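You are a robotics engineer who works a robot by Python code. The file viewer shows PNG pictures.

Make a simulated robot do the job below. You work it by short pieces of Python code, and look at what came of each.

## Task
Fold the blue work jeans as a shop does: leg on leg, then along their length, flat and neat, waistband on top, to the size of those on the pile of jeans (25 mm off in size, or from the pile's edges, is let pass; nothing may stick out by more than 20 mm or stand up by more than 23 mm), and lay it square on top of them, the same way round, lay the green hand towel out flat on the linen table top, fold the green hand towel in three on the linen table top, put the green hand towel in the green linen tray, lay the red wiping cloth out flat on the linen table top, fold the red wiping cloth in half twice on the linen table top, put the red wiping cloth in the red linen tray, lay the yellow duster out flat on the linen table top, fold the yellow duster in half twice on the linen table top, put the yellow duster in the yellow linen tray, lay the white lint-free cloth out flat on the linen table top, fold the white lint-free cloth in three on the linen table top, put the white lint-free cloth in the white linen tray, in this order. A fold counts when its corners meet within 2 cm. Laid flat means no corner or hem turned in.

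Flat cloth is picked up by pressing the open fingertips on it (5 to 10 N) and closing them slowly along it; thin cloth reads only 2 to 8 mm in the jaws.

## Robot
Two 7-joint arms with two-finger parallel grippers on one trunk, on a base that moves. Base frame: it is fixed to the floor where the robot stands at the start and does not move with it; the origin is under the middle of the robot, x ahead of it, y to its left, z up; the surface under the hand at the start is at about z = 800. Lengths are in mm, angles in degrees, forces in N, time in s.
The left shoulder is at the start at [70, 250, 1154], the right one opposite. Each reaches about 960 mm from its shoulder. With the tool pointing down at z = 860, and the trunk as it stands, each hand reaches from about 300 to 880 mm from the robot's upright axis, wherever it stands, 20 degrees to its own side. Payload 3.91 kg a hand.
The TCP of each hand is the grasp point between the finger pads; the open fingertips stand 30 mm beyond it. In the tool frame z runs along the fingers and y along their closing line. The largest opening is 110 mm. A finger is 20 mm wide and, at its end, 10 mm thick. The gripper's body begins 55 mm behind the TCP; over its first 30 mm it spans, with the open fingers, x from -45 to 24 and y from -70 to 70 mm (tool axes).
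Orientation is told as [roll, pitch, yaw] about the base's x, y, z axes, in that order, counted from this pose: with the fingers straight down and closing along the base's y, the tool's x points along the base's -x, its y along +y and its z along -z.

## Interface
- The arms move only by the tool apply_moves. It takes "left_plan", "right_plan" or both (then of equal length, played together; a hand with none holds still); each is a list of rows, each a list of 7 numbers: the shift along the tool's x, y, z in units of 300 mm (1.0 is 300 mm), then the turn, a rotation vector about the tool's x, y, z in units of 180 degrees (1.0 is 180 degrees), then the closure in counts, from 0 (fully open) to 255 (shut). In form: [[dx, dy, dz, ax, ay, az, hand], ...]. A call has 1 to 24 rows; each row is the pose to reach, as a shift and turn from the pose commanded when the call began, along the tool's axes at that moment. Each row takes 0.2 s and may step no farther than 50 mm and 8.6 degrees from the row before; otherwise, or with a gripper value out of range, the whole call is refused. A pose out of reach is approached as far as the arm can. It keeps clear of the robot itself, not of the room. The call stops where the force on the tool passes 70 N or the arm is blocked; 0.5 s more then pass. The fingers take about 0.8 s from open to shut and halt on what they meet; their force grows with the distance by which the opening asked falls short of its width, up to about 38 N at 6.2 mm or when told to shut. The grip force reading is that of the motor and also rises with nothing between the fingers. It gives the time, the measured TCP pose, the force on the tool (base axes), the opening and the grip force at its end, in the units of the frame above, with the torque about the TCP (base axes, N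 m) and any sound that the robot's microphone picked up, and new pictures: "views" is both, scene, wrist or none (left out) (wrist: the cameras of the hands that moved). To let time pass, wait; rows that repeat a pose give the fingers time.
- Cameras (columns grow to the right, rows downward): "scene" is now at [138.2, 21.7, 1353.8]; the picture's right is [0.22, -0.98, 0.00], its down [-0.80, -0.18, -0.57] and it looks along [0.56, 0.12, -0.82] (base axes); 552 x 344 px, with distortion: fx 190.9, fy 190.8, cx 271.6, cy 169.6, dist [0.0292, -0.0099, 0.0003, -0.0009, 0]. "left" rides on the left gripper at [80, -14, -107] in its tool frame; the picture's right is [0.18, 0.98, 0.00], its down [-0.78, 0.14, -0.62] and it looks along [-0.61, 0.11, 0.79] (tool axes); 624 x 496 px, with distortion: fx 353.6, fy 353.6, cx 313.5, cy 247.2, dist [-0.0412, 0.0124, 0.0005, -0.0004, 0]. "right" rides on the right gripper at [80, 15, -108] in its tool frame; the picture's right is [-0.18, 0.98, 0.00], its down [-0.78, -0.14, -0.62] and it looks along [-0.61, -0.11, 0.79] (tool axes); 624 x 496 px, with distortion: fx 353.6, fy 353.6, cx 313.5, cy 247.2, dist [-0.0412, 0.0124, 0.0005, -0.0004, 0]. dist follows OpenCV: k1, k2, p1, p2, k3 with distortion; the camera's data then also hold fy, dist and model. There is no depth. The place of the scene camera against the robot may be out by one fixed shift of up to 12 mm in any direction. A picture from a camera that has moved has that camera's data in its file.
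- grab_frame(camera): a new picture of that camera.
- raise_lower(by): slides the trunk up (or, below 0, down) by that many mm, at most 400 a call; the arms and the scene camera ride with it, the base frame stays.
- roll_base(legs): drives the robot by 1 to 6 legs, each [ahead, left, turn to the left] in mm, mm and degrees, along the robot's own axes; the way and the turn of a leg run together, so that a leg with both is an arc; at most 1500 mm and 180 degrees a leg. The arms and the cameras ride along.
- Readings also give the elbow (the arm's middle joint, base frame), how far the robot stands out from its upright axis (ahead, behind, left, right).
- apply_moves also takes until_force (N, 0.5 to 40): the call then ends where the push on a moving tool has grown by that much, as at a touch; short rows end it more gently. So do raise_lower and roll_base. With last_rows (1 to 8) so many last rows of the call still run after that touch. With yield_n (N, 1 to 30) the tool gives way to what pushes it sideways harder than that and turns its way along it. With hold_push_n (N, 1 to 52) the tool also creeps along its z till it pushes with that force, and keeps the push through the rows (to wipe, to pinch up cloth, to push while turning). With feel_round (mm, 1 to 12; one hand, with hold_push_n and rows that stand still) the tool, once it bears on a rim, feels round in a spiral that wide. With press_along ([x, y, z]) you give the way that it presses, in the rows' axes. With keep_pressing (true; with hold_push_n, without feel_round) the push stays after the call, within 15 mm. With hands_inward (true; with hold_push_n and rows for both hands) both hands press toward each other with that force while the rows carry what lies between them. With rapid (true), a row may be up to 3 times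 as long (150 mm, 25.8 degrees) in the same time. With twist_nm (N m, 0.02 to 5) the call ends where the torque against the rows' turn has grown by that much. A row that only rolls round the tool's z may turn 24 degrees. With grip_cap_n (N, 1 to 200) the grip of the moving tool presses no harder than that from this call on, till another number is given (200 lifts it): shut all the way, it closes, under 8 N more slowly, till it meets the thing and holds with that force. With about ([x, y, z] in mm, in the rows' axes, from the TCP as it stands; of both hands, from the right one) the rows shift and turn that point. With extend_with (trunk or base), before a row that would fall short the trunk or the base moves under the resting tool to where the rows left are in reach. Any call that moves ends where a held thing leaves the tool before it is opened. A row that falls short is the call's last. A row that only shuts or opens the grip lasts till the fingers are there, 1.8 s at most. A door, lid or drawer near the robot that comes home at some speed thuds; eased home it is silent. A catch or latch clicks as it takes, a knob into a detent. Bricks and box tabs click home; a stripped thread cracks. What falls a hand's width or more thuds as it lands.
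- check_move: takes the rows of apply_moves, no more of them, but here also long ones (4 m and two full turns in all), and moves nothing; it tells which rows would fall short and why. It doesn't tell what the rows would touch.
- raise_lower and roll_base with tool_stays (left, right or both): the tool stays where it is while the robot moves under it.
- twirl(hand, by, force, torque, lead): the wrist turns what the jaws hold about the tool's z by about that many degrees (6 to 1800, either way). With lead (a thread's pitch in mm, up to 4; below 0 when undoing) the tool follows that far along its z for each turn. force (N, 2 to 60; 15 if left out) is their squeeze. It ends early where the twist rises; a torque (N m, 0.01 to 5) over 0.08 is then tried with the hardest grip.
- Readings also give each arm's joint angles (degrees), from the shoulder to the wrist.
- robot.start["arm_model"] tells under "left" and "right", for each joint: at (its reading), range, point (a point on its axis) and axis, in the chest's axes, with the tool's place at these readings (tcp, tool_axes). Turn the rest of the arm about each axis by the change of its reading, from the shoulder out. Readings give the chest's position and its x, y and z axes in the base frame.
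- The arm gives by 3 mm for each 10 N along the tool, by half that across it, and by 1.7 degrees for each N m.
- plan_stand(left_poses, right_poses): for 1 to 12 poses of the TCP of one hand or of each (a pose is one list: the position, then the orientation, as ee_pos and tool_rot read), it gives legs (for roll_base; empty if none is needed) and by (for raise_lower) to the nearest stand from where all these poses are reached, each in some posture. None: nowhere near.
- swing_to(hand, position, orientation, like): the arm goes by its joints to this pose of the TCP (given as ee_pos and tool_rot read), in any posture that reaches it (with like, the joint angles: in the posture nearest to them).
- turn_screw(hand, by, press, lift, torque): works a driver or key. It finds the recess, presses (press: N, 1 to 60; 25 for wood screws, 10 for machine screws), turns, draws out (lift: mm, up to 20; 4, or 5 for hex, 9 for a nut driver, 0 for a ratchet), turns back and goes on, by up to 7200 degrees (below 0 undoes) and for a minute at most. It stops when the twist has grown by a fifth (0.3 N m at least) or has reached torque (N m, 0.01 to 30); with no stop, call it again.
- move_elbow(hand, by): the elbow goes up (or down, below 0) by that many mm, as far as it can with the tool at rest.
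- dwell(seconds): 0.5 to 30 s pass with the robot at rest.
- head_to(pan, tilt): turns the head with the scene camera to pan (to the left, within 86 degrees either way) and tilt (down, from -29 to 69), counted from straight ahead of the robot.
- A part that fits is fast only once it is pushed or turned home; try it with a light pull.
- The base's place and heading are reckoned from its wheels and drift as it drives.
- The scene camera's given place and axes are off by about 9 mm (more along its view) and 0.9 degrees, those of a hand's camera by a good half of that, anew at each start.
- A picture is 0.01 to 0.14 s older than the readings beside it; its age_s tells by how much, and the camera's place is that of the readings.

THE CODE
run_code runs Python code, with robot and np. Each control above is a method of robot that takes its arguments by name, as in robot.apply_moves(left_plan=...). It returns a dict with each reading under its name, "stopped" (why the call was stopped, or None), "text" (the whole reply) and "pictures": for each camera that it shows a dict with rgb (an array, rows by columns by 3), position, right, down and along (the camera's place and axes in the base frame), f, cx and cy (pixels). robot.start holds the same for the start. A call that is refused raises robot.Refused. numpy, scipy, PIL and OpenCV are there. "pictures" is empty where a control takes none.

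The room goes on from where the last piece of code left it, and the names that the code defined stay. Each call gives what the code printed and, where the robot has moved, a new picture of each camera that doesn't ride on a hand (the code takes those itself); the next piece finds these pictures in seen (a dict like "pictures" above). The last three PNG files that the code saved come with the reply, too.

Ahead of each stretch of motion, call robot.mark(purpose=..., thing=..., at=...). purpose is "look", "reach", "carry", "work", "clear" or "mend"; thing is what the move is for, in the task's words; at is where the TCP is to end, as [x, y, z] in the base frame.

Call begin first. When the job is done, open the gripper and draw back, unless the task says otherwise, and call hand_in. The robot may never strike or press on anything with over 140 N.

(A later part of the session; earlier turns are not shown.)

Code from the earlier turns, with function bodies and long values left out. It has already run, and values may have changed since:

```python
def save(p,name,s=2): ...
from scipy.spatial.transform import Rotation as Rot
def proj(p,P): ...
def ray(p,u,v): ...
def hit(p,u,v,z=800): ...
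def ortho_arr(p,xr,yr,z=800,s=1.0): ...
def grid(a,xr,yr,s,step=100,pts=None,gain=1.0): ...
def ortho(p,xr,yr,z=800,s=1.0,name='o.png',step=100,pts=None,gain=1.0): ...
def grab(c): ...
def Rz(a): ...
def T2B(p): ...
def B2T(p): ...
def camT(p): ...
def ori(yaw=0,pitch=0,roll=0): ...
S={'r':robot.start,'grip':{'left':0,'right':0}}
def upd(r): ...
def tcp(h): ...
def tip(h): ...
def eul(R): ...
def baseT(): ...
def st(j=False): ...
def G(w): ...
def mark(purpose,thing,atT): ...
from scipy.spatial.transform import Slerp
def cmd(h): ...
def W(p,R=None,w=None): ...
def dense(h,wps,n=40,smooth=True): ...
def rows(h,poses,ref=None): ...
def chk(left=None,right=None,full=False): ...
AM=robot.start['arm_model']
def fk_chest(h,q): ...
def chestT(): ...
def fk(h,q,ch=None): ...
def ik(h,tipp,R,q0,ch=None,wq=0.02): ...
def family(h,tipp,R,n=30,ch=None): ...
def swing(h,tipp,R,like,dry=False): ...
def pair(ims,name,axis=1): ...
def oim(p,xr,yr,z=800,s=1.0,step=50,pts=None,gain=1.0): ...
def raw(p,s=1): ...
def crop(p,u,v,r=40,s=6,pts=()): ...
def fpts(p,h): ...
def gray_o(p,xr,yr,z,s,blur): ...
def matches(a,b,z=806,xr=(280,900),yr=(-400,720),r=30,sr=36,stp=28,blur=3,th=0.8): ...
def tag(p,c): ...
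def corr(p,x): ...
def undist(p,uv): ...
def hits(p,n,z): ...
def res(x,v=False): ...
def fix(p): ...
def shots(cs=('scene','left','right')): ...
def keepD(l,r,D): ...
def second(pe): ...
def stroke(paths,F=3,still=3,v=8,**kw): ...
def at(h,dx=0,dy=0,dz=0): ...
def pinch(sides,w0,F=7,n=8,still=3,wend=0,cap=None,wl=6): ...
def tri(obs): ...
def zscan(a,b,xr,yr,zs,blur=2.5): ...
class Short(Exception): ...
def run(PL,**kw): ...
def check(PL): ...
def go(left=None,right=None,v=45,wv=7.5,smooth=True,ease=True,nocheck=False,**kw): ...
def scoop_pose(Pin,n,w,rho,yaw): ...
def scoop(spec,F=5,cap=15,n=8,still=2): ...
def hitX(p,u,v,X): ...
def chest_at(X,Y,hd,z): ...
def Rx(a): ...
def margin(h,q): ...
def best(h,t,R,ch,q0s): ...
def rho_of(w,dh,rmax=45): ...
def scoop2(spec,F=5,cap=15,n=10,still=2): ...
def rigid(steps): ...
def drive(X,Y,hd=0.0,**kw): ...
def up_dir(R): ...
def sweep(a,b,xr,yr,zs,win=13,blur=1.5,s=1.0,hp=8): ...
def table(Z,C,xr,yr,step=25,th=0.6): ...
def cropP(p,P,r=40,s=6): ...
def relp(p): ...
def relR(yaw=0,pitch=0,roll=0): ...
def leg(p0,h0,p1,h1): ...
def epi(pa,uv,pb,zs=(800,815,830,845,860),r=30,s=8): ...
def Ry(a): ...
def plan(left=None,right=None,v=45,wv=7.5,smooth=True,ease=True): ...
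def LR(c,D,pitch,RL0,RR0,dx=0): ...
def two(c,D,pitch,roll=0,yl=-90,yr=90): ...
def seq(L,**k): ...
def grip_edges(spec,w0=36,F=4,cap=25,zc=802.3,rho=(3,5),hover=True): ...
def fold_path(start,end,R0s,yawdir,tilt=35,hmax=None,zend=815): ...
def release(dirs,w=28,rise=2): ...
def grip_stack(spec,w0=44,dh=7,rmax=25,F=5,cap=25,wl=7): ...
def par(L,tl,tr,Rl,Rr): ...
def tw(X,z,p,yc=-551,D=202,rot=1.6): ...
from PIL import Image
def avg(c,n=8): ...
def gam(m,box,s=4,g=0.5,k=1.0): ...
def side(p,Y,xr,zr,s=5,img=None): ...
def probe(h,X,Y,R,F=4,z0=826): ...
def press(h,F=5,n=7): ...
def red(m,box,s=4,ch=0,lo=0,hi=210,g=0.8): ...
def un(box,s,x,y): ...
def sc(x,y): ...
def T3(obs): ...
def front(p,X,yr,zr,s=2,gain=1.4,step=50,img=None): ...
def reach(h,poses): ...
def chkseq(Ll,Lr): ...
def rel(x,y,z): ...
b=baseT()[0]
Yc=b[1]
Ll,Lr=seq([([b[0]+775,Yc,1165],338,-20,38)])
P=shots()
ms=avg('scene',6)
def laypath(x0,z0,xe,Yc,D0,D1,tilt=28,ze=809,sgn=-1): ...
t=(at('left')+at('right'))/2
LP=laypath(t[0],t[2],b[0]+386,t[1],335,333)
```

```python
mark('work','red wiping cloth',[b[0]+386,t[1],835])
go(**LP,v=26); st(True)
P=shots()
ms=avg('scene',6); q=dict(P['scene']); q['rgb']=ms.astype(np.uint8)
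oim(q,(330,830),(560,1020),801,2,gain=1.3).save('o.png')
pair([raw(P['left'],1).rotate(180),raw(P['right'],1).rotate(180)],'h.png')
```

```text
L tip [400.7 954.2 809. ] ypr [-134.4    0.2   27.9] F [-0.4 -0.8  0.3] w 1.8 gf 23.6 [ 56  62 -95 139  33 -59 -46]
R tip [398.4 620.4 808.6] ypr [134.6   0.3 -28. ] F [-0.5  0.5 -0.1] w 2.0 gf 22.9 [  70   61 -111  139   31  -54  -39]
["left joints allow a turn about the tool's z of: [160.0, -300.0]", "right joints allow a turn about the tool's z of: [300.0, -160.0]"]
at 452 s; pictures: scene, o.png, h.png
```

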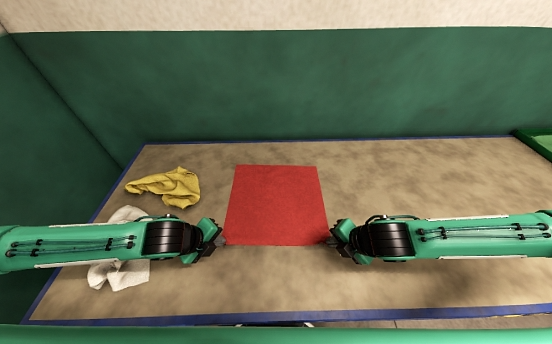

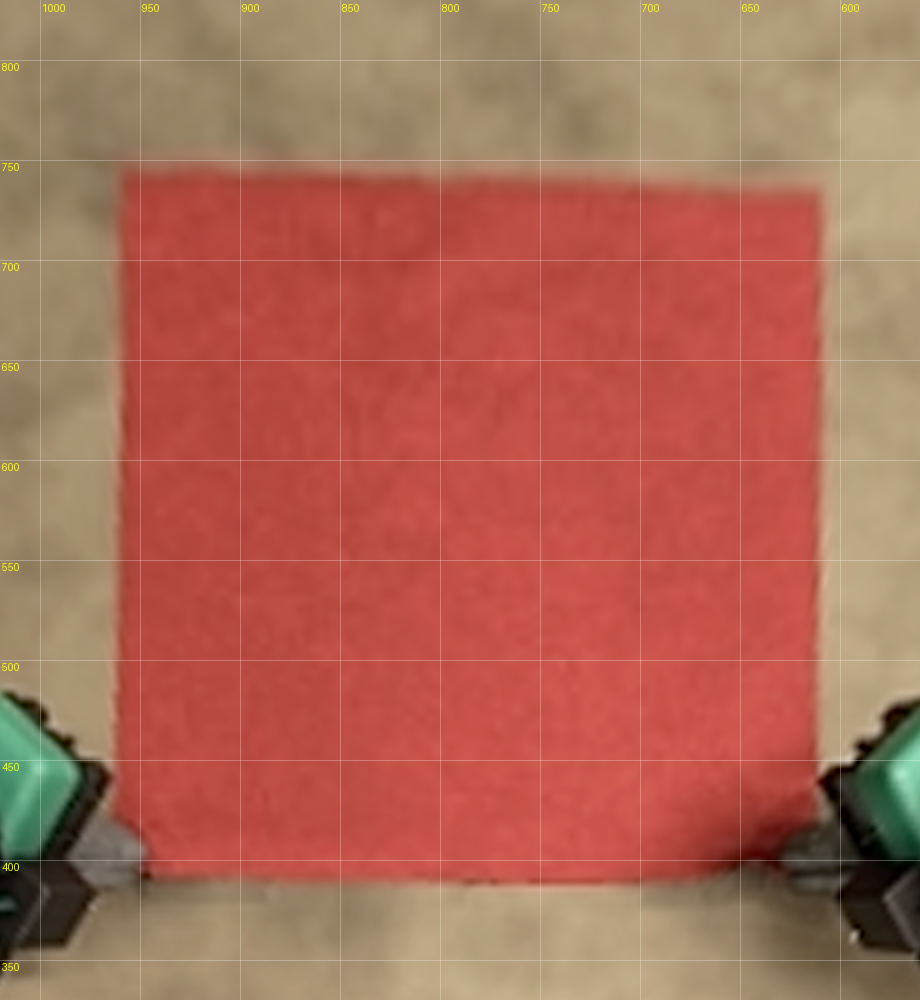

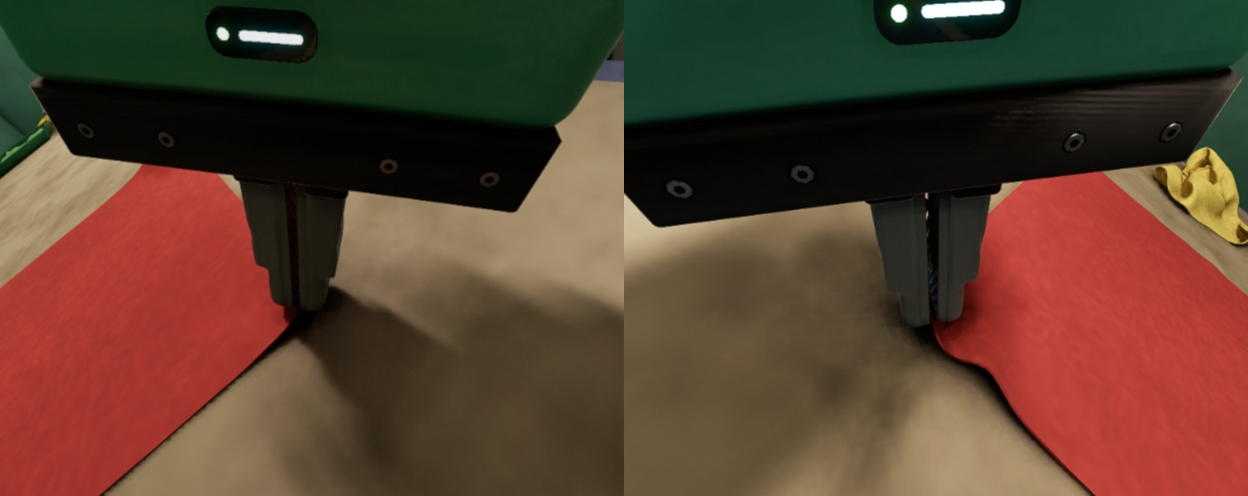

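```python
mark('clear','red wiping cloth',[395,960,870])
release({'left':np.array([-.707,.707]),'right':np.array([-.707,-.707])},w=26,rise=2)
tl,tr=at('left'),at('right')
go([W(tl+[-6,6,25],None,30),W([400,965,875],ori(-70,0,-8),32),W([402,958,880],ori(0,0,0),32)],[W(tr+[-6,-6,25],None,30),W([470,680,900],ori(70,0,8),32),W([620,810,900],ori(10,-5,0),32)],v=38); st(True)
P=shots()
ms=avg('scene',6); q=dict(P['scene']); q['rgb']=ms.astype(np.uint8)
oim(q,(330,830),(560,1020),801,2,gain=1.3).save('o.png')
pair([raw(P['left'],1).rotate(180),raw(P['right'],1).rotate(180)],'h.png')
```

```text
L tip [403.  960.3 878.2] ypr [-0.6 -0.1 -0.2] F [-0.2  0.6 -0.2] w 31.8 gf 0.0 [ 63  48 -79 134  71 -95  83]
R tip [620.4 811.3 899.3] ypr [10.1 -4.7 -0. ] F [ 0.1  0.5 -1.4] w 32.2 gf 0.1 [ 84  14 -93  87  79 -83  64]
["left joints allow a turn about the tool's z of: [260.0, -90.0]", "right joints allow a turn about the tool's z of: [110.0, -230.0]"]
at 458 s; pictures: scene, o.png, h.png
```

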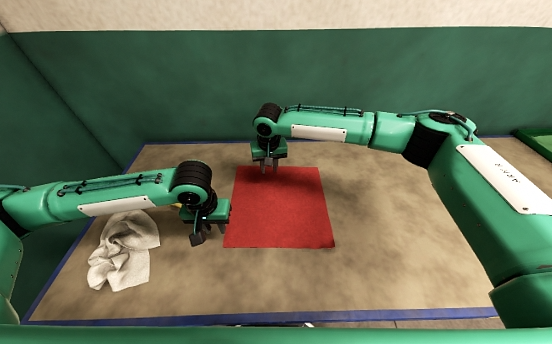

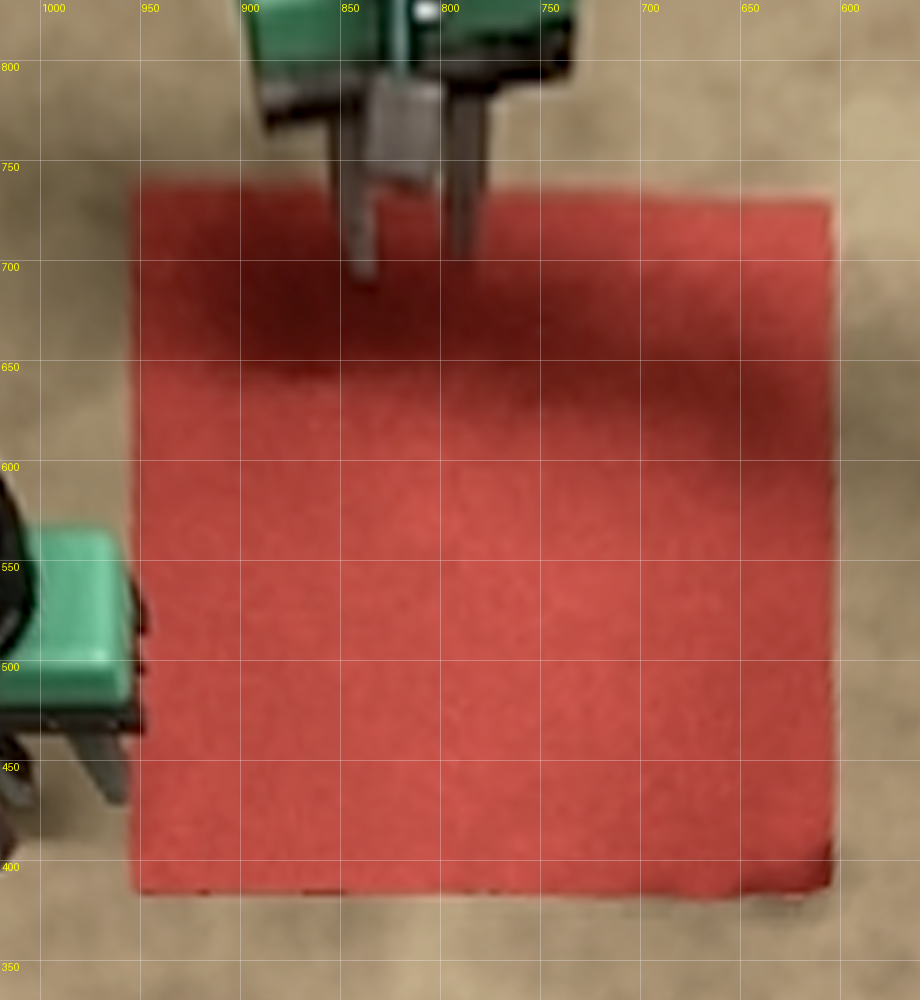

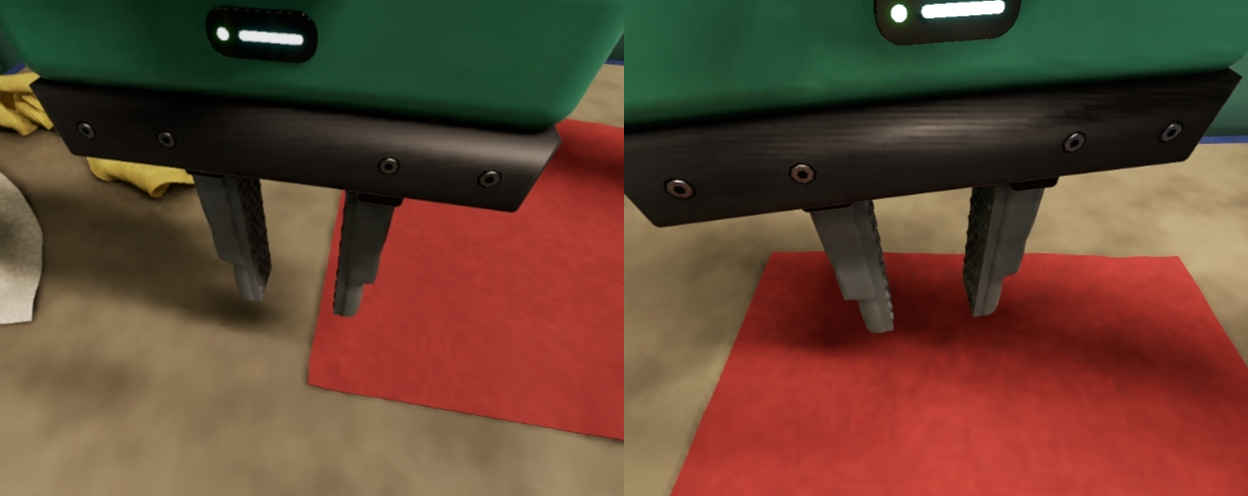

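```python
ms=avg('scene',16)
Image.fromarray(np.clip(ms*1.3,0,255).astype(np.uint8)).crop((305,225,345,255)).resize((1000,750),Image.BICUBIC).save('c.png')
def redmask(p,xr,yr,z=801,s=2,kind='red'):
    a=ortho_arr(p,xr,yr,z,s).astype(float); return a
pair([oim(P['left'],(360,460),(900,1000),801,4,gain=1.5,step=10),oim(P['right'],(680,780),(900,1000),801,4,gain=1.5,step=10),oim(P['right'],(680,780),(570,670),801,4,gain=1.5,step=10)],'o.png')
```

```text
at 458 s; pictures: c.png, o.png
```

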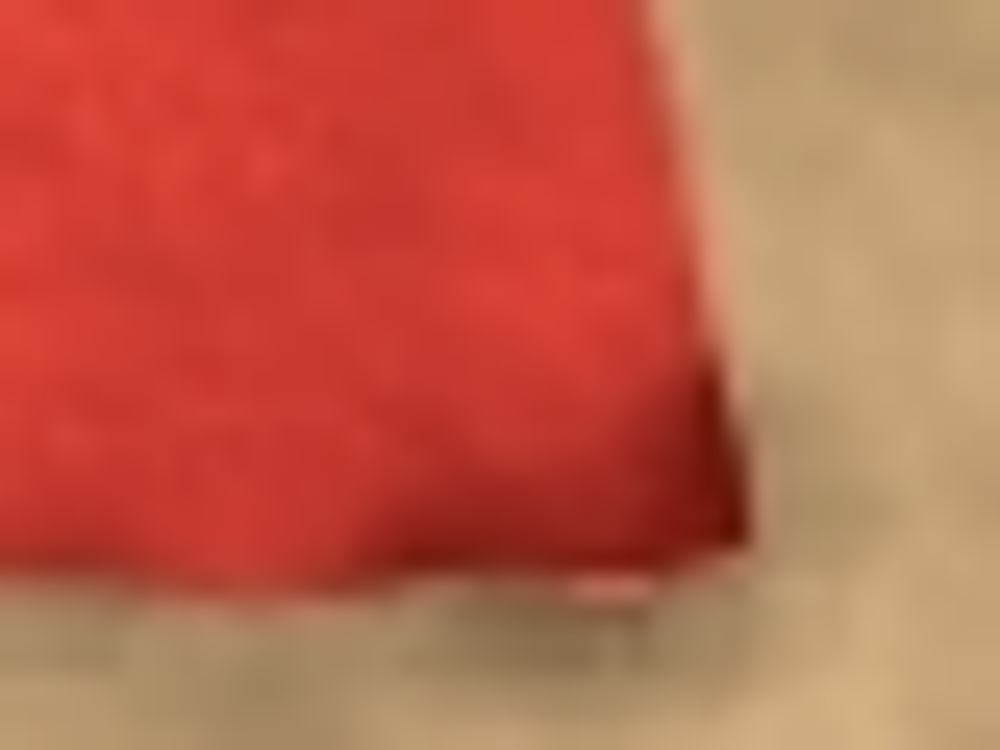

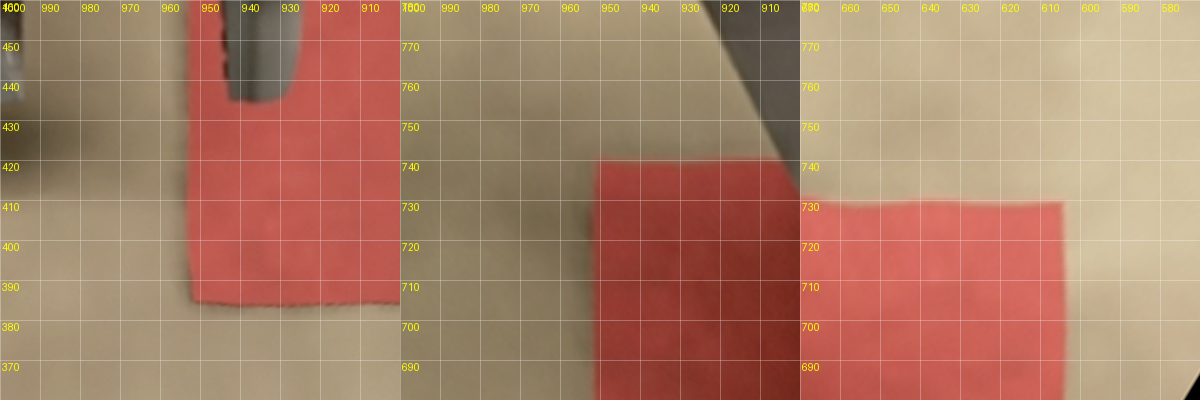

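```python
mark('mend','red wiping cloth',[395,620,835])
go(None,[W([500,700,890],ori(10,0,0),10),W([408,632,850],ori(10,0,0),0)],v=40); st()
P=shots(('right',))
raw(P['right'],3).rotate(180).crop((500,800,1500,1488)).save('a.png')
```

```text
L tip [402.2 959.6 879.5] ypr [-0.   0.  -0.2] F [ 0.3  0.  -0.8] w 31.8 gf 0.0 
R tip [406.  632.1 848.2] ypr [ 9.9 -0.2  0.4] F [ 0.6 -0.4 -1.3] w 0.5 gf 0.0 
["right joints allow a turn about the tool's z of: [100.0, -260.0]"]
at 460 s; pictures: scene, a.png
```

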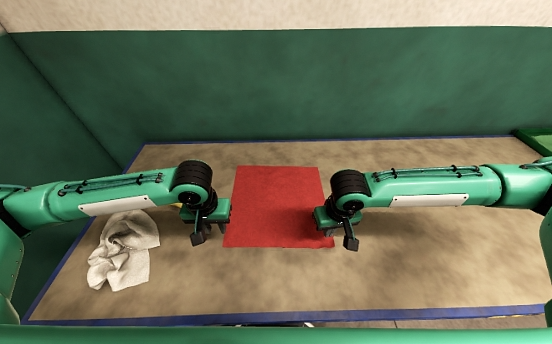

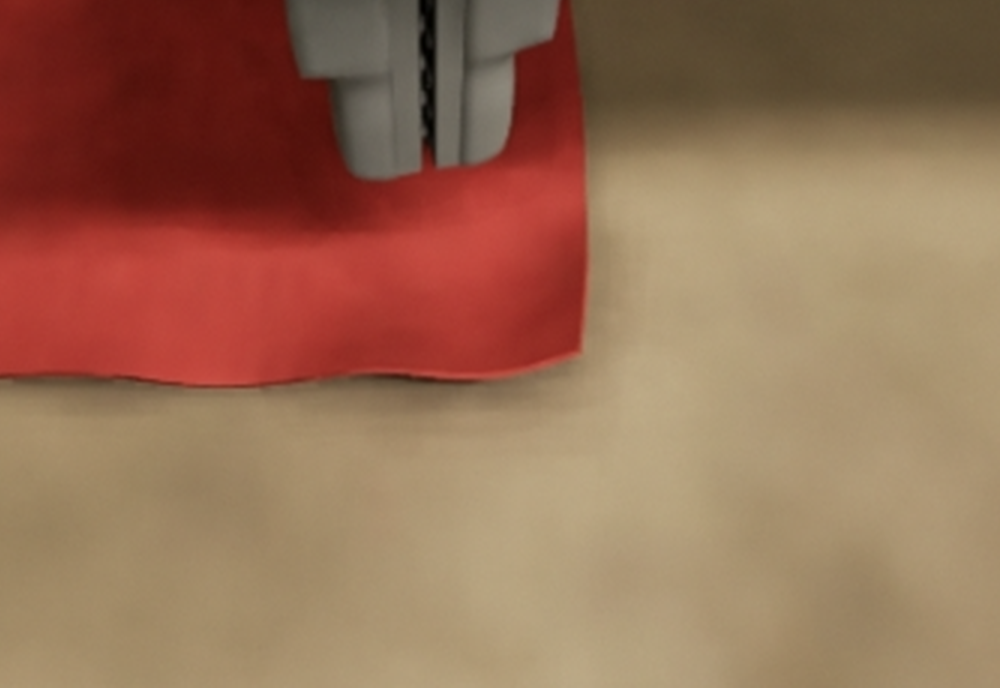

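```python
go(None,[W([398,622,816],ori(10,0,0),0),W([392,616,805],ori(10,0,0),0),W([390,614,801],ori(10,0,0),0)],v=12); st()
mark('reach','red wiping cloth',[728,950,835])
go(None,[W([392,616,825],ori(10,0,0),0),W([520,740,890],ori(5,0,0),20),W([690,920,880],ori(0,0,0),32),W([727,950,850],ori(0,0,0),32)],v=42); st(True)
P=shots()
ms=avg('scene',8); q=dict(P['scene']); q['rgb']=ms.astype(np.uint8)
oim(q,(330,830),(560,1020),801,2,gain=1.3).save('o.png')
pair([oim(P['left'],(360,460),(900,1000),801,4,gain=1.5,step=10),oim(P['right'],(680,780),(900,1000),801,4,gain=1.5,step=10)],'o2.png')
```

```text
L tip [399.9 958.4 880.5] ypr [-0.1  0.  -0.2] F [0.6 0.6 0.7] w 31.8 gf 0.1 
R tip [392.  613.6 801.7] ypr [10.3 -0.2 -0.2] F [-0.8 -0.   1.5] w 0.5 gf 0.0 
["right joints allow a turn about the tool's z of: [100.0, -260.0]"]
Traceback (most recent call last):
  File "code143", line 3, in <module>
    go(None,[W([392,616,825],ori(10,0,0),0),W([520,740,890],ori(5,0,0),20),W([690,920,880],ori(0,0,0),32),W([727,950,850],ori(0,0,0),32)],v=42); st(True)
    ~~^^^^^^^^^^^^^^^^^^^^^^^^^^^^^^^^^^^^^^^^^^^^^^^^^^^^^^^^^^^^^^^^^^^^^^^^^^^^^^^^^^^^^^^^^^^^^^^^^^^^^^^^^^^^^^^^^^^^^^^^^^^^^^^^^^^^^^^^^
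  File "code32", line 9, in go
    if 'every row is in reach' not in t: raise Short('NOT MOVED: '+t)
                                         ^^^^^^^^^^^^^^^^^^^^^^^^^^^^
Short: NOT MOVED: right hand would fall short: row 14 (row 14: joint 2 at its end (1 is at the shoulder); short by 9.0 mm and 0.0 degrees; the last pose is in reach with the trunk moved by -50.0 mm; with extend_with the robot looks for a place from which the rows are in reach)
at 462 s; pictures: scene
```

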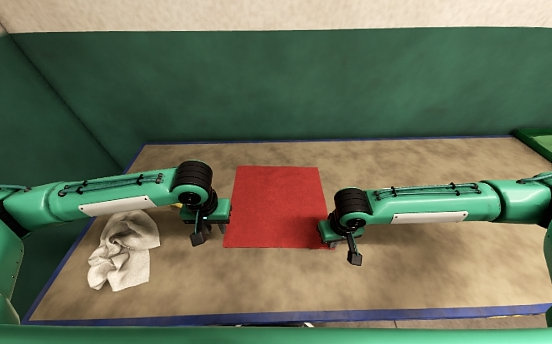

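```python
for dx,dy,dz in [(0,0,-50),(30,0,0),(45,0,0),(30,10,0),(20,0,-40)]:
    o=np.array([dx,dy,dz])
    L={}
    for h,x0,x1 in (('left',396,392),('right',728,718)):
        L[h]=[W(np.array([x0,(952 if h=='left' else 700),880])-o,ori(0,0,0)),W(np.array([x0,955,860])-o,ori(0,0,0)),W(np.array([x0,955,800])-o,ori(0,0,-1)),W(np.array([x0,935,830])-o,ori(0,0,0)),W(np.array([x0,780,930])-o,ori(0,0,15)),W(np.array([x1,618,810])-o,ori(0,0,30)),W(np.array([x1,600,840])-o,ori(0,0,30))]
    print(dx,dy,dz,chkseq(L['left'],L['right'])[:220])
```

```text
0 0 -50 left hand would fall short: row 7 (row 7: joint 2, 6 at its end (1 is at the shoulder); short by 5.0 mm and 0.0 degrees; no clear posture reaches the last pose from here; it does with the base -71.0 mm ahead and -71.0 to
30 0 0 left hand would fall short: row 7 (row 7: the arm would meet the robot's body; short by 35.0 mm and 0.0 degrees; no clear posture reaches the last pose from here; it does with the base 71.0 mm ahead and -71.0 to the left
45 0 0 left hand would fall short: row 6, 7 (row 6: the arm would meet the robot's body; short by 7.0 mm and 0.0 degrees; no clear posture reaches the last pose from here; it does with the base 71.0 mm ahead and -71.0 to the le
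30 10 0 left hand would fall short: row 6, 7 (row 6: the arm would meet the robot's body; short by 11.0 mm and 1.0 degrees; no clear posture reaches the last pose from here; it does with the base 71.0 mm ahead and -71.0 to the l
20 0 -40 left hand would fall short: row 7 (row 7: the arm would meet the robot's body; short by 16.0 mm and 0.0 degrees; no clear posture reaches the last pose from here; it does with the base -71.0 mm ahead and -71.0 to the lef
at 462 s; pictures: scene
```

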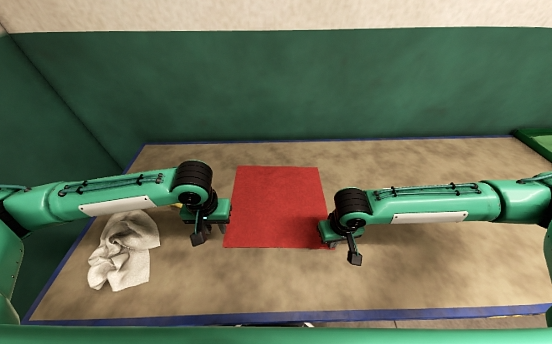

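```python
mark('reach','red wiping cloth',[728,950,835])
go([W([398,956,900],ori(0,0,0),30),W([397,954,915],ori(0,0,0),30)],[W([392,616,825],ori(10,0,0),0),W([520,740,905],ori(5,0,0),20),W([700,925,915],ori(0,-3,0),30)],v=42)
upd(robot.raise_lower(by=-55)); st(True)
P=shots()
ms=avg('scene',8); q=dict(P['scene']); q['rgb']=ms.astype(np.uint8)
oim(q,(330,830),(560,1020),801,2,gain=1.3).save('o.png')
pair([oim(P['left'],(360,460),(900,1000),801,4,gain=1.5,step=10),oim(P['right'],(680,780),(900,1000),801,4,gain=1.5,step=10)],'o2.png')
```

```text
L tip [398.  953.3 860.6] ypr [-0.2  0.1  0.2] F [-1.6 -0.4 -0.3] w 30.6 gf 0.0 [ 67  47 -76 136  76 -99  86]
R tip [699.4 923.4 860. ] ypr [-0.1 -3.2 -0.5] F [-0.8 -0.1 -0.2] w 29.9 gf 0.0 [ 85  -9 -91  49  83 -85  59]
at 467 s; pictures: scene, o.png, o2.png
```

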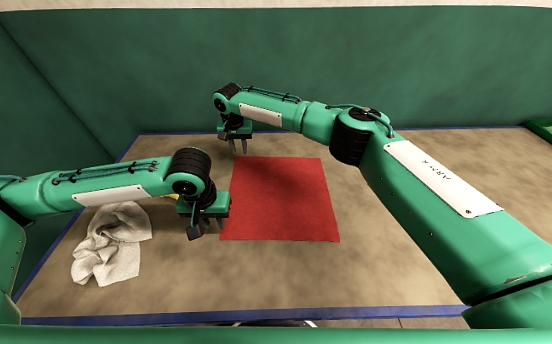

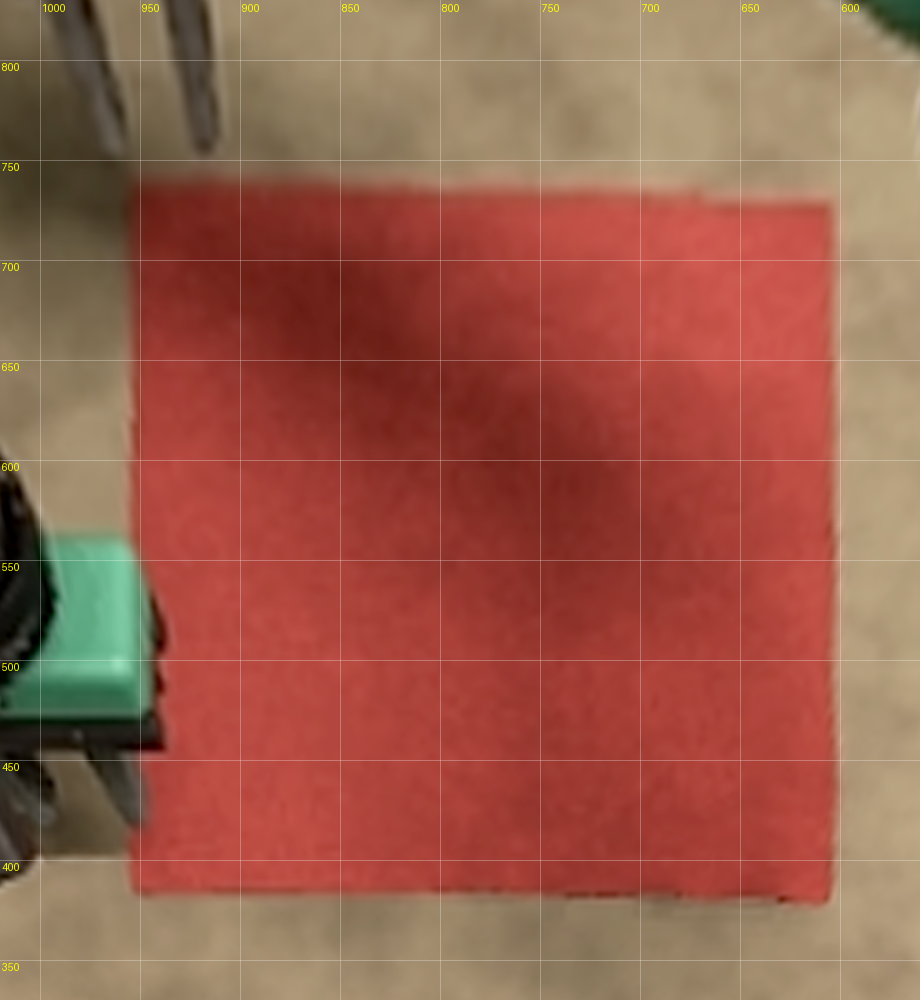

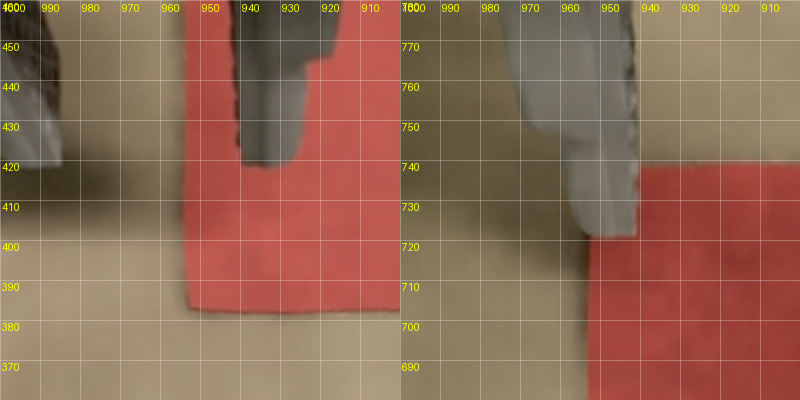

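```python
def grip_thin(spec,w0=30,dh=0.7,F=6,cap=25,zc=801.6,rmax=6,hover=18,n=8,v=22):
    T={h:scoop_pose([p[0],p[1],zc],nn,w0,rho_of(w0,dh,rmax),yaw) for h,(p,nn,yaw) in spec.items()}
    go(**{h:([W(t+[0,0,hover],R,w0)] if hover else [])+[W(t+[0,0,0.6],R,w0)] for h,(t,R) in T.items()},v=v)
    scoop2({h:(nn,w0,dh,rmax,yaw,3) for h,(p,nn,yaw) in spec.items()},F=F,cap=cap,n=n); st()
def hpics(name='h.png',box=(250,380,1000,900)):
    global P
    P=shots()
    pair([raw(P['left'],2).rotate(180).crop(box),raw(P['right'],2).rotate(180).crop(box)],name)
def sortho(xr,yr,z=801,s=2,name='o.png',gain=1.3,n=6):
    q=dict(shots(('scene',))['scene']); q['rgb']=avg('scene',n).astype(np.uint8); oim(q,xr,yr,z,s,gain=gain).save(name); return q
grip_thin({'left':([395,935],[0,1],0),'right':([727,935],[0,1],0)})
hpics()
```

```text
Traceback (most recent call last):
  File "code146", line 11, in <module>
    grip_thin({'left':([395,935],[0,1],0),'right':([727,935],[0,1],0)})
    ~~~~~~~~~^^^^^^^^^^^^^^^^^^^^^^^^^^^^^^^^^^^^^^^^^^^^^^^^^^^^^^^^^^
  File "code146", line 3, in grip_thin
    go(**{h:([W(t+[0,0,hover],R,w0)] if hover else [])+[W(t+[0,0,0.6],R,w0)] for h,(t,R) in T.items()},v=v)
    ~~^^^^^^^^^^^^^^^^^^^^^^^^^^^^^^^^^^^^^^^^^^^^^^^^^^^^^^^^^^^^^^^^^^^^^^^^^^^^^^^^^^^^^^^^^^^^^^^^^^^^^
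  File "code32", line 9, in go
    if 'every row is in reach' not in t: raise Short('NOT MOVED: '+t)
                                         ^^^^^^^^^^^^^^^^^^^^^^^^^^^^
Short: NOT MOVED: right hand would fall short: row 4, 5 (row 4: joint 2 at its end (1 is at the shoulder); short by 17.0 mm and 1.0 degrees; the last pose is in reach with the trunk moved by -100.0 mm; with extend_with the robot looks for a place from which the rows are in reach)
at 467 s; pictures: scene
```

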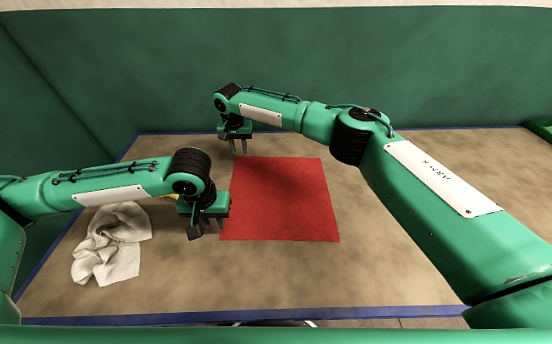

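```python
print(AM['right']['range'], S['r']['chest position'], S['r']['right_elbow'])
family('right',[727,950,801],ori(0,0,-1),n=12)
for dx,dy in [(0,0),(20,0),(0,25),(15,20),(0,40),(10,35)]:
    o=np.array([dx,dy,0]); Lr=[W(np.array([715,940,840])-o,ori(0,0,0)),W(np.array([727,950,820])-o,ori(0,0,0)),W(np.array([727,950,800])-o,ori(0,0,-1))]
    print(dx,dy,check(plan(None,Lr,22))[:120])
```

```text
[[-66.0, 170.0], [-23.0, 147.0], [-147.0, 147.0], [2.0, 144.0], [-164.0, 164.0], [-115.0, 115.0], [-172.0, 172.0]] [-135.7, 778.7, 1140.6] [345.9, 699.1, 1107.7]
0 0 right hand would fall short: row 4, 5 (row 4: joint 2 at its end (1 is at the shoulder); short by 15.0 mm and 1.0 degree
20 0 every row is in reach
0 25 every row is in reach
15 20 every row is in reach
0 40 every row is in reach
10 35 every row is in reach
at 467 s; pictures: scene
```

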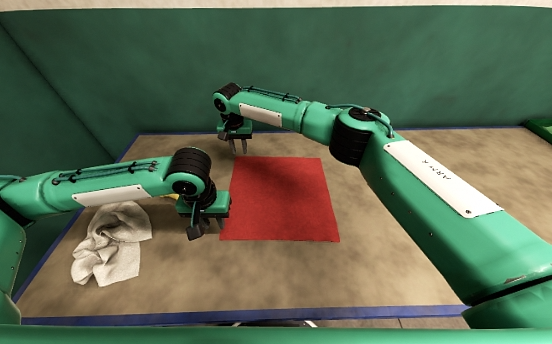

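```python
drive(27,808,0); print(baseT()); st()
P=shots()
pair([oim(P['left'],(360,460),(900,1000),801,4,gain=1.5,step=10),oim(P['right'],(680,780),(900,1000),801,4,gain=1.5,step=10)],'o2.png')
```

```text
(array([ 25.31934437, 808.42182727]), 0.09999999999999964, array([  31.28520442,  811.33704832, 1140.2       ]), np.float64(0.05822281597672783))
L tip [413.1 976.3 859.2] ypr [0.  0.2 0.2] F [ 0.4  0.2 -0.6] w 30.6 gf 0.1 
R tip [715.4 946.6 857.1] ypr [ 0.  -2.8 -0.3] F [-0.3  1.3 -0.1] w 29.9 gf 0.0
at 468 s; pictures: scene, o2.png
```

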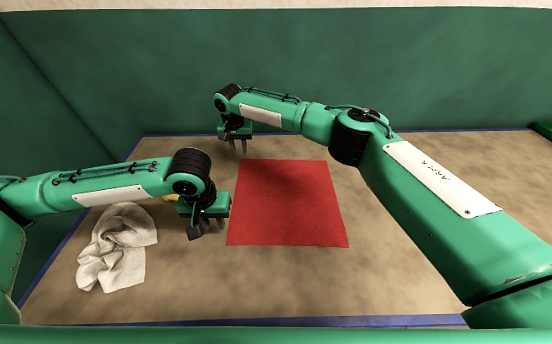

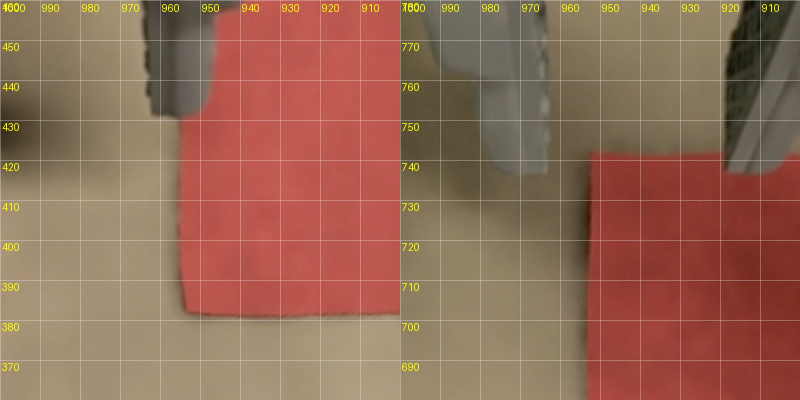

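```python
grip_thin({'left':([394,936],[0,1],0),'right':([728,935],[0,1],0)})
hpics()
```

```text
L tip [393.2 937.1 802.3] ypr [-0.2  0.2 -4.4] F [0.8 1.3 5.8] w 0.0 gf 1.7 
R tip [726.8 936.4 801.4] ypr [-0.  -0.2 -4.5] F [0.9 0.2 7. ] w 0.0 gf 4.1 
["left joints allow a turn about the tool's z of: [270.0, -90.0]", "right joints allow a turn about the tool's z of: [120.0, -220.0]"]
at 472 s; pictures: scene, h.png
```

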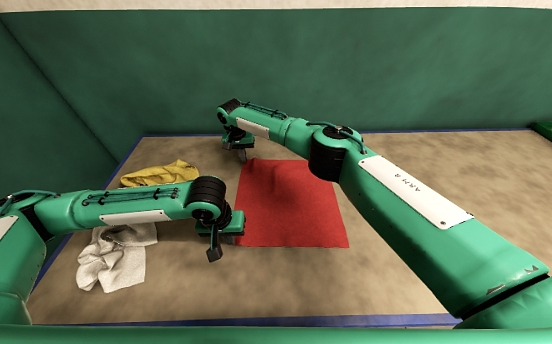

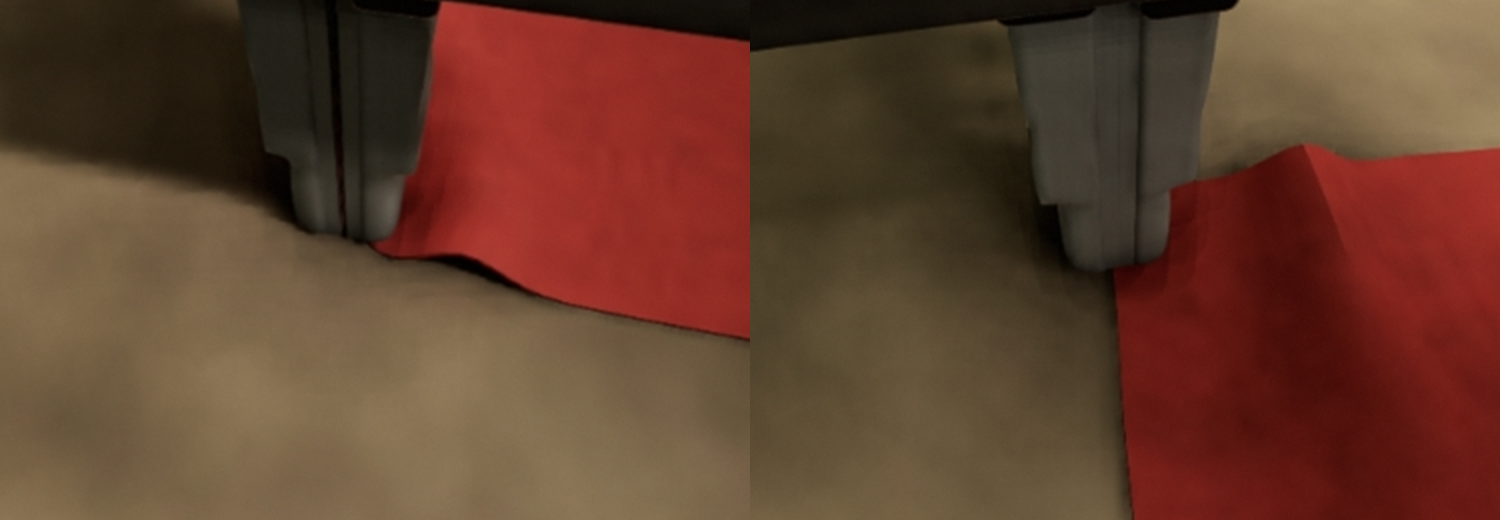

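```python
mark('mend','red wiping cloth',[728,938,832])
go([W([394,937,822],ori(0,0,0),32)],[W([728,937,822],ori(0,0,0),32)],v=14)
P=shots()
pair([oim(P['left'],(360,440),(880,980),801,5,gain=1.8,step=10),oim(P['right'],(690,770),(880,980),801,5,gain=1.8,step=10)],'o2.png')
```

```text
at 473 s; pictures: scene, o2.png
```

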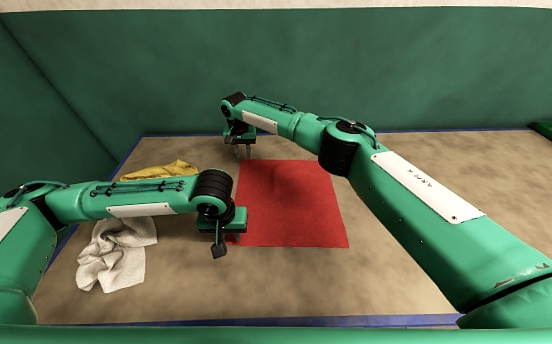

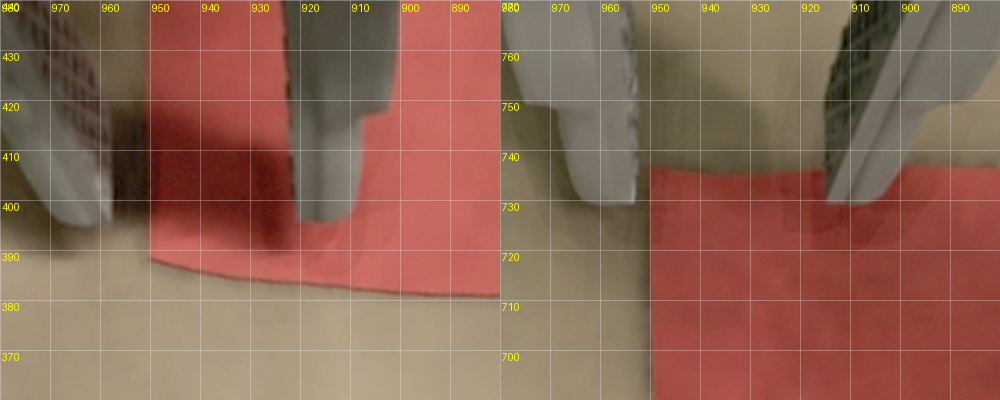

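```python
mark('reach','red wiping cloth',[724,946,832])
grip_thin({'left':([395,931],[0,1],0),'right':([724,931],[0,1],0)},dh=0.0,F=7,hover=0,v=10)
hpics()
```

```text
L tip [395.7 933.2 802. ] ypr [ 0.1 -0.5 -0.3] F [-0.1  0.7  6.1] w 0.0 gf 0.7 
R tip [723.4 933.5 800.8] ypr [-0.1 -0.1 -0.1] F [0.5 0.7 6.7] w 0.0 gf 10.0 
["left joints allow a turn about the tool's z of: [270.0, -90.0]", "right joints allow a turn about the tool's z of: [120.0, -220.0]"]
at 481 s; pictures: scene, h.png
```

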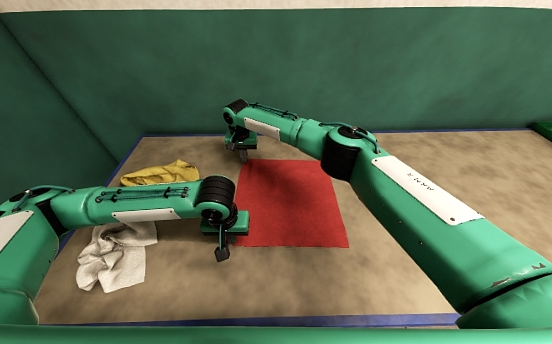

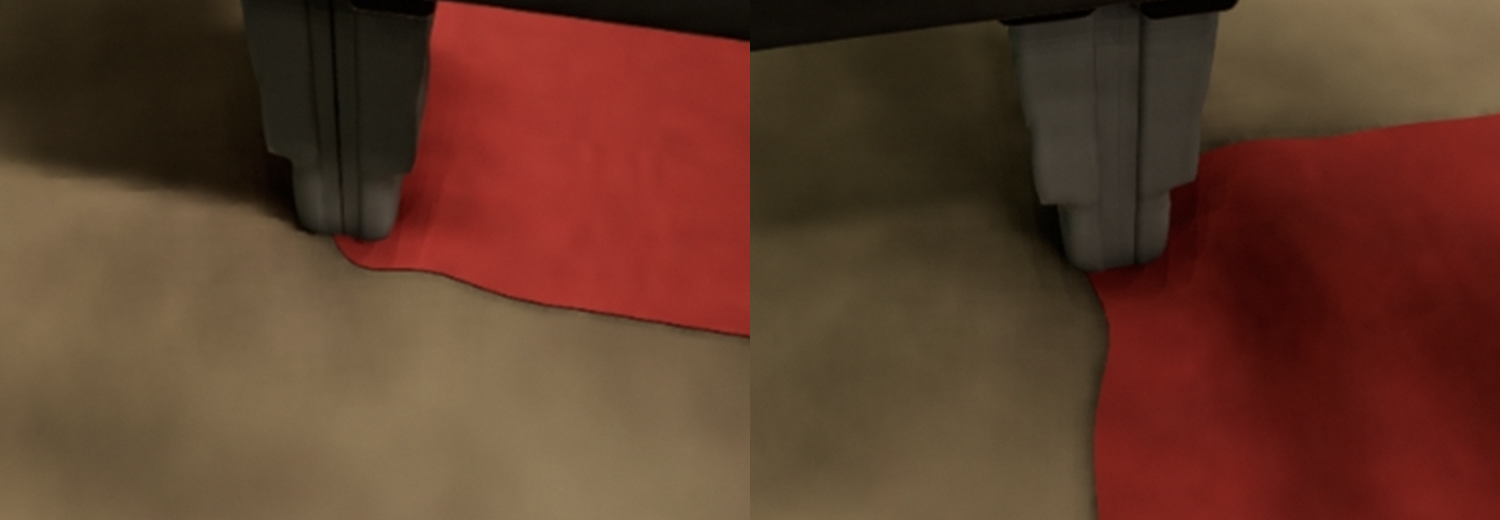

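```python
mark('mend','red wiping cloth',[728,942,850])
go([W([395,933,814],ori(0,0,0),10),W([392,942,832],ori(45,0,0),42)],[W([724,933,814],ori(0,0,0),10),W([728,942,832],ori(-45,0,0),42)],v=16,wv=8)
P=shots()
pair([oim(P['left'],(350,440),(880,980),801,5,gain=1.8,step=10),oim(P['right'],(680,770),(880,980),801,5,gain=1.8,step=10)],'o2.png')
```

```text
at 483 s; pictures: scene, o2.png
```

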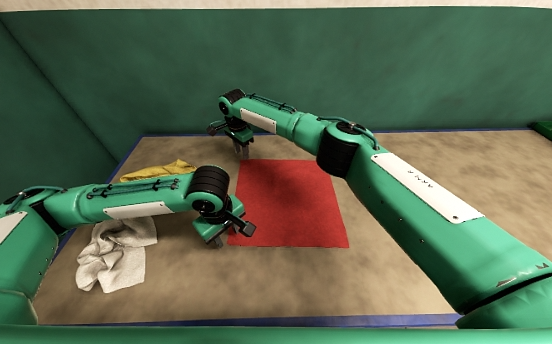

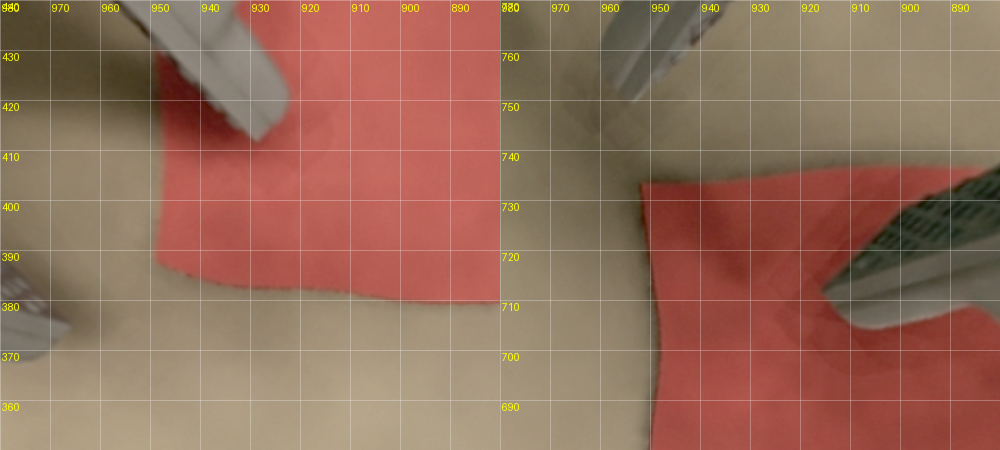

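```python
mark('reach','red wiping cloth',[728,942,832])
d=0.7071
grip_thin({'left':([403,927],[-d,d],45),'right':([715,928],[d,d],-45)},w0=42,dh=0.3,F=7,hover=0,v=14,n=10)
hpics()
```

```text
L tip [401.8 927.1 801.3] ypr [45.1  0.1 -2. ] F [-1.1  0.9  7.5] w 1.7 gf 23.0 
R tip [716.2 930.2 801.2] ypr [-44.6  -0.1  -2. ] F [0.5 2.  6.4] w 1.9 gf 23.4 
["left joints allow a turn about the tool's z of: [320.0, -50.0]", "right joints allow a turn about the tool's z of: [70.0, -260.0]"]
at 488 s; pictures: scene, h.png
```

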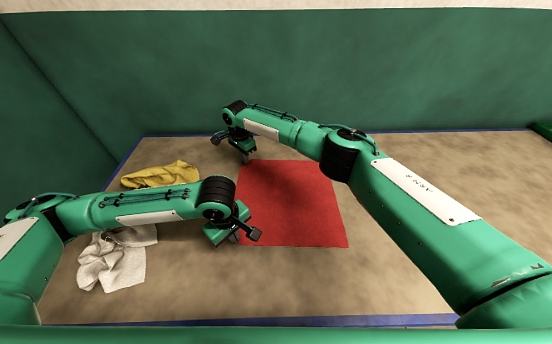

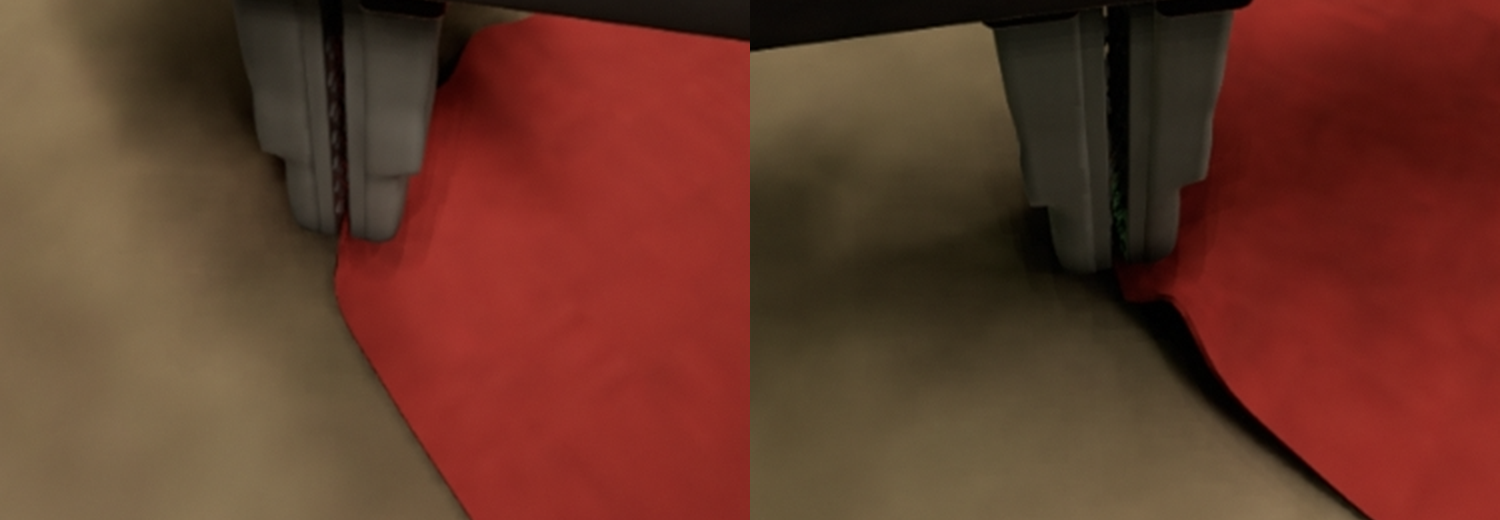

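```python
mark('work','red wiping cloth',[720,612,840])
go([W([397,928,825],ori(38,0,0)),W([392,905,875],ori(22,-4,0)),W([390,850,918],ori(8,-6,4))],[W([720,930,825],ori(-38,0,0)),W([724,905,875],ori(-22,0,0)),W([724,850,918],ori(-8,2,4))],v=26)
drive(22,698,0); print(baseT()); st(True)
q=sortho((330,830),(560,1020))
save(q,'s.png',2)
```

```text
(array([ 20.18903701, 698.17519491]), 0.09999999999999964, array([  29.22253867,  699.57728182, 1143.5       ]), np.float64(-0.023799391075832232))
L tip [386.9 739.1 917.5] ypr [ 7.8 -6.1  4.3] F [ 0.1 -0.2 -0.5] w 1.6 gf 23.0 [ 87  21 -89 132  85 -98 119]
R tip [721.8 737.3 916.4] ypr [-8.6  1.8  4.1] F [-0.8 -0.  -0.2] w 1.9 gf 23.1 [ 85   6 -81  61  85 -92  64]
at 492 s; pictures: scene, o.png, s.png
```

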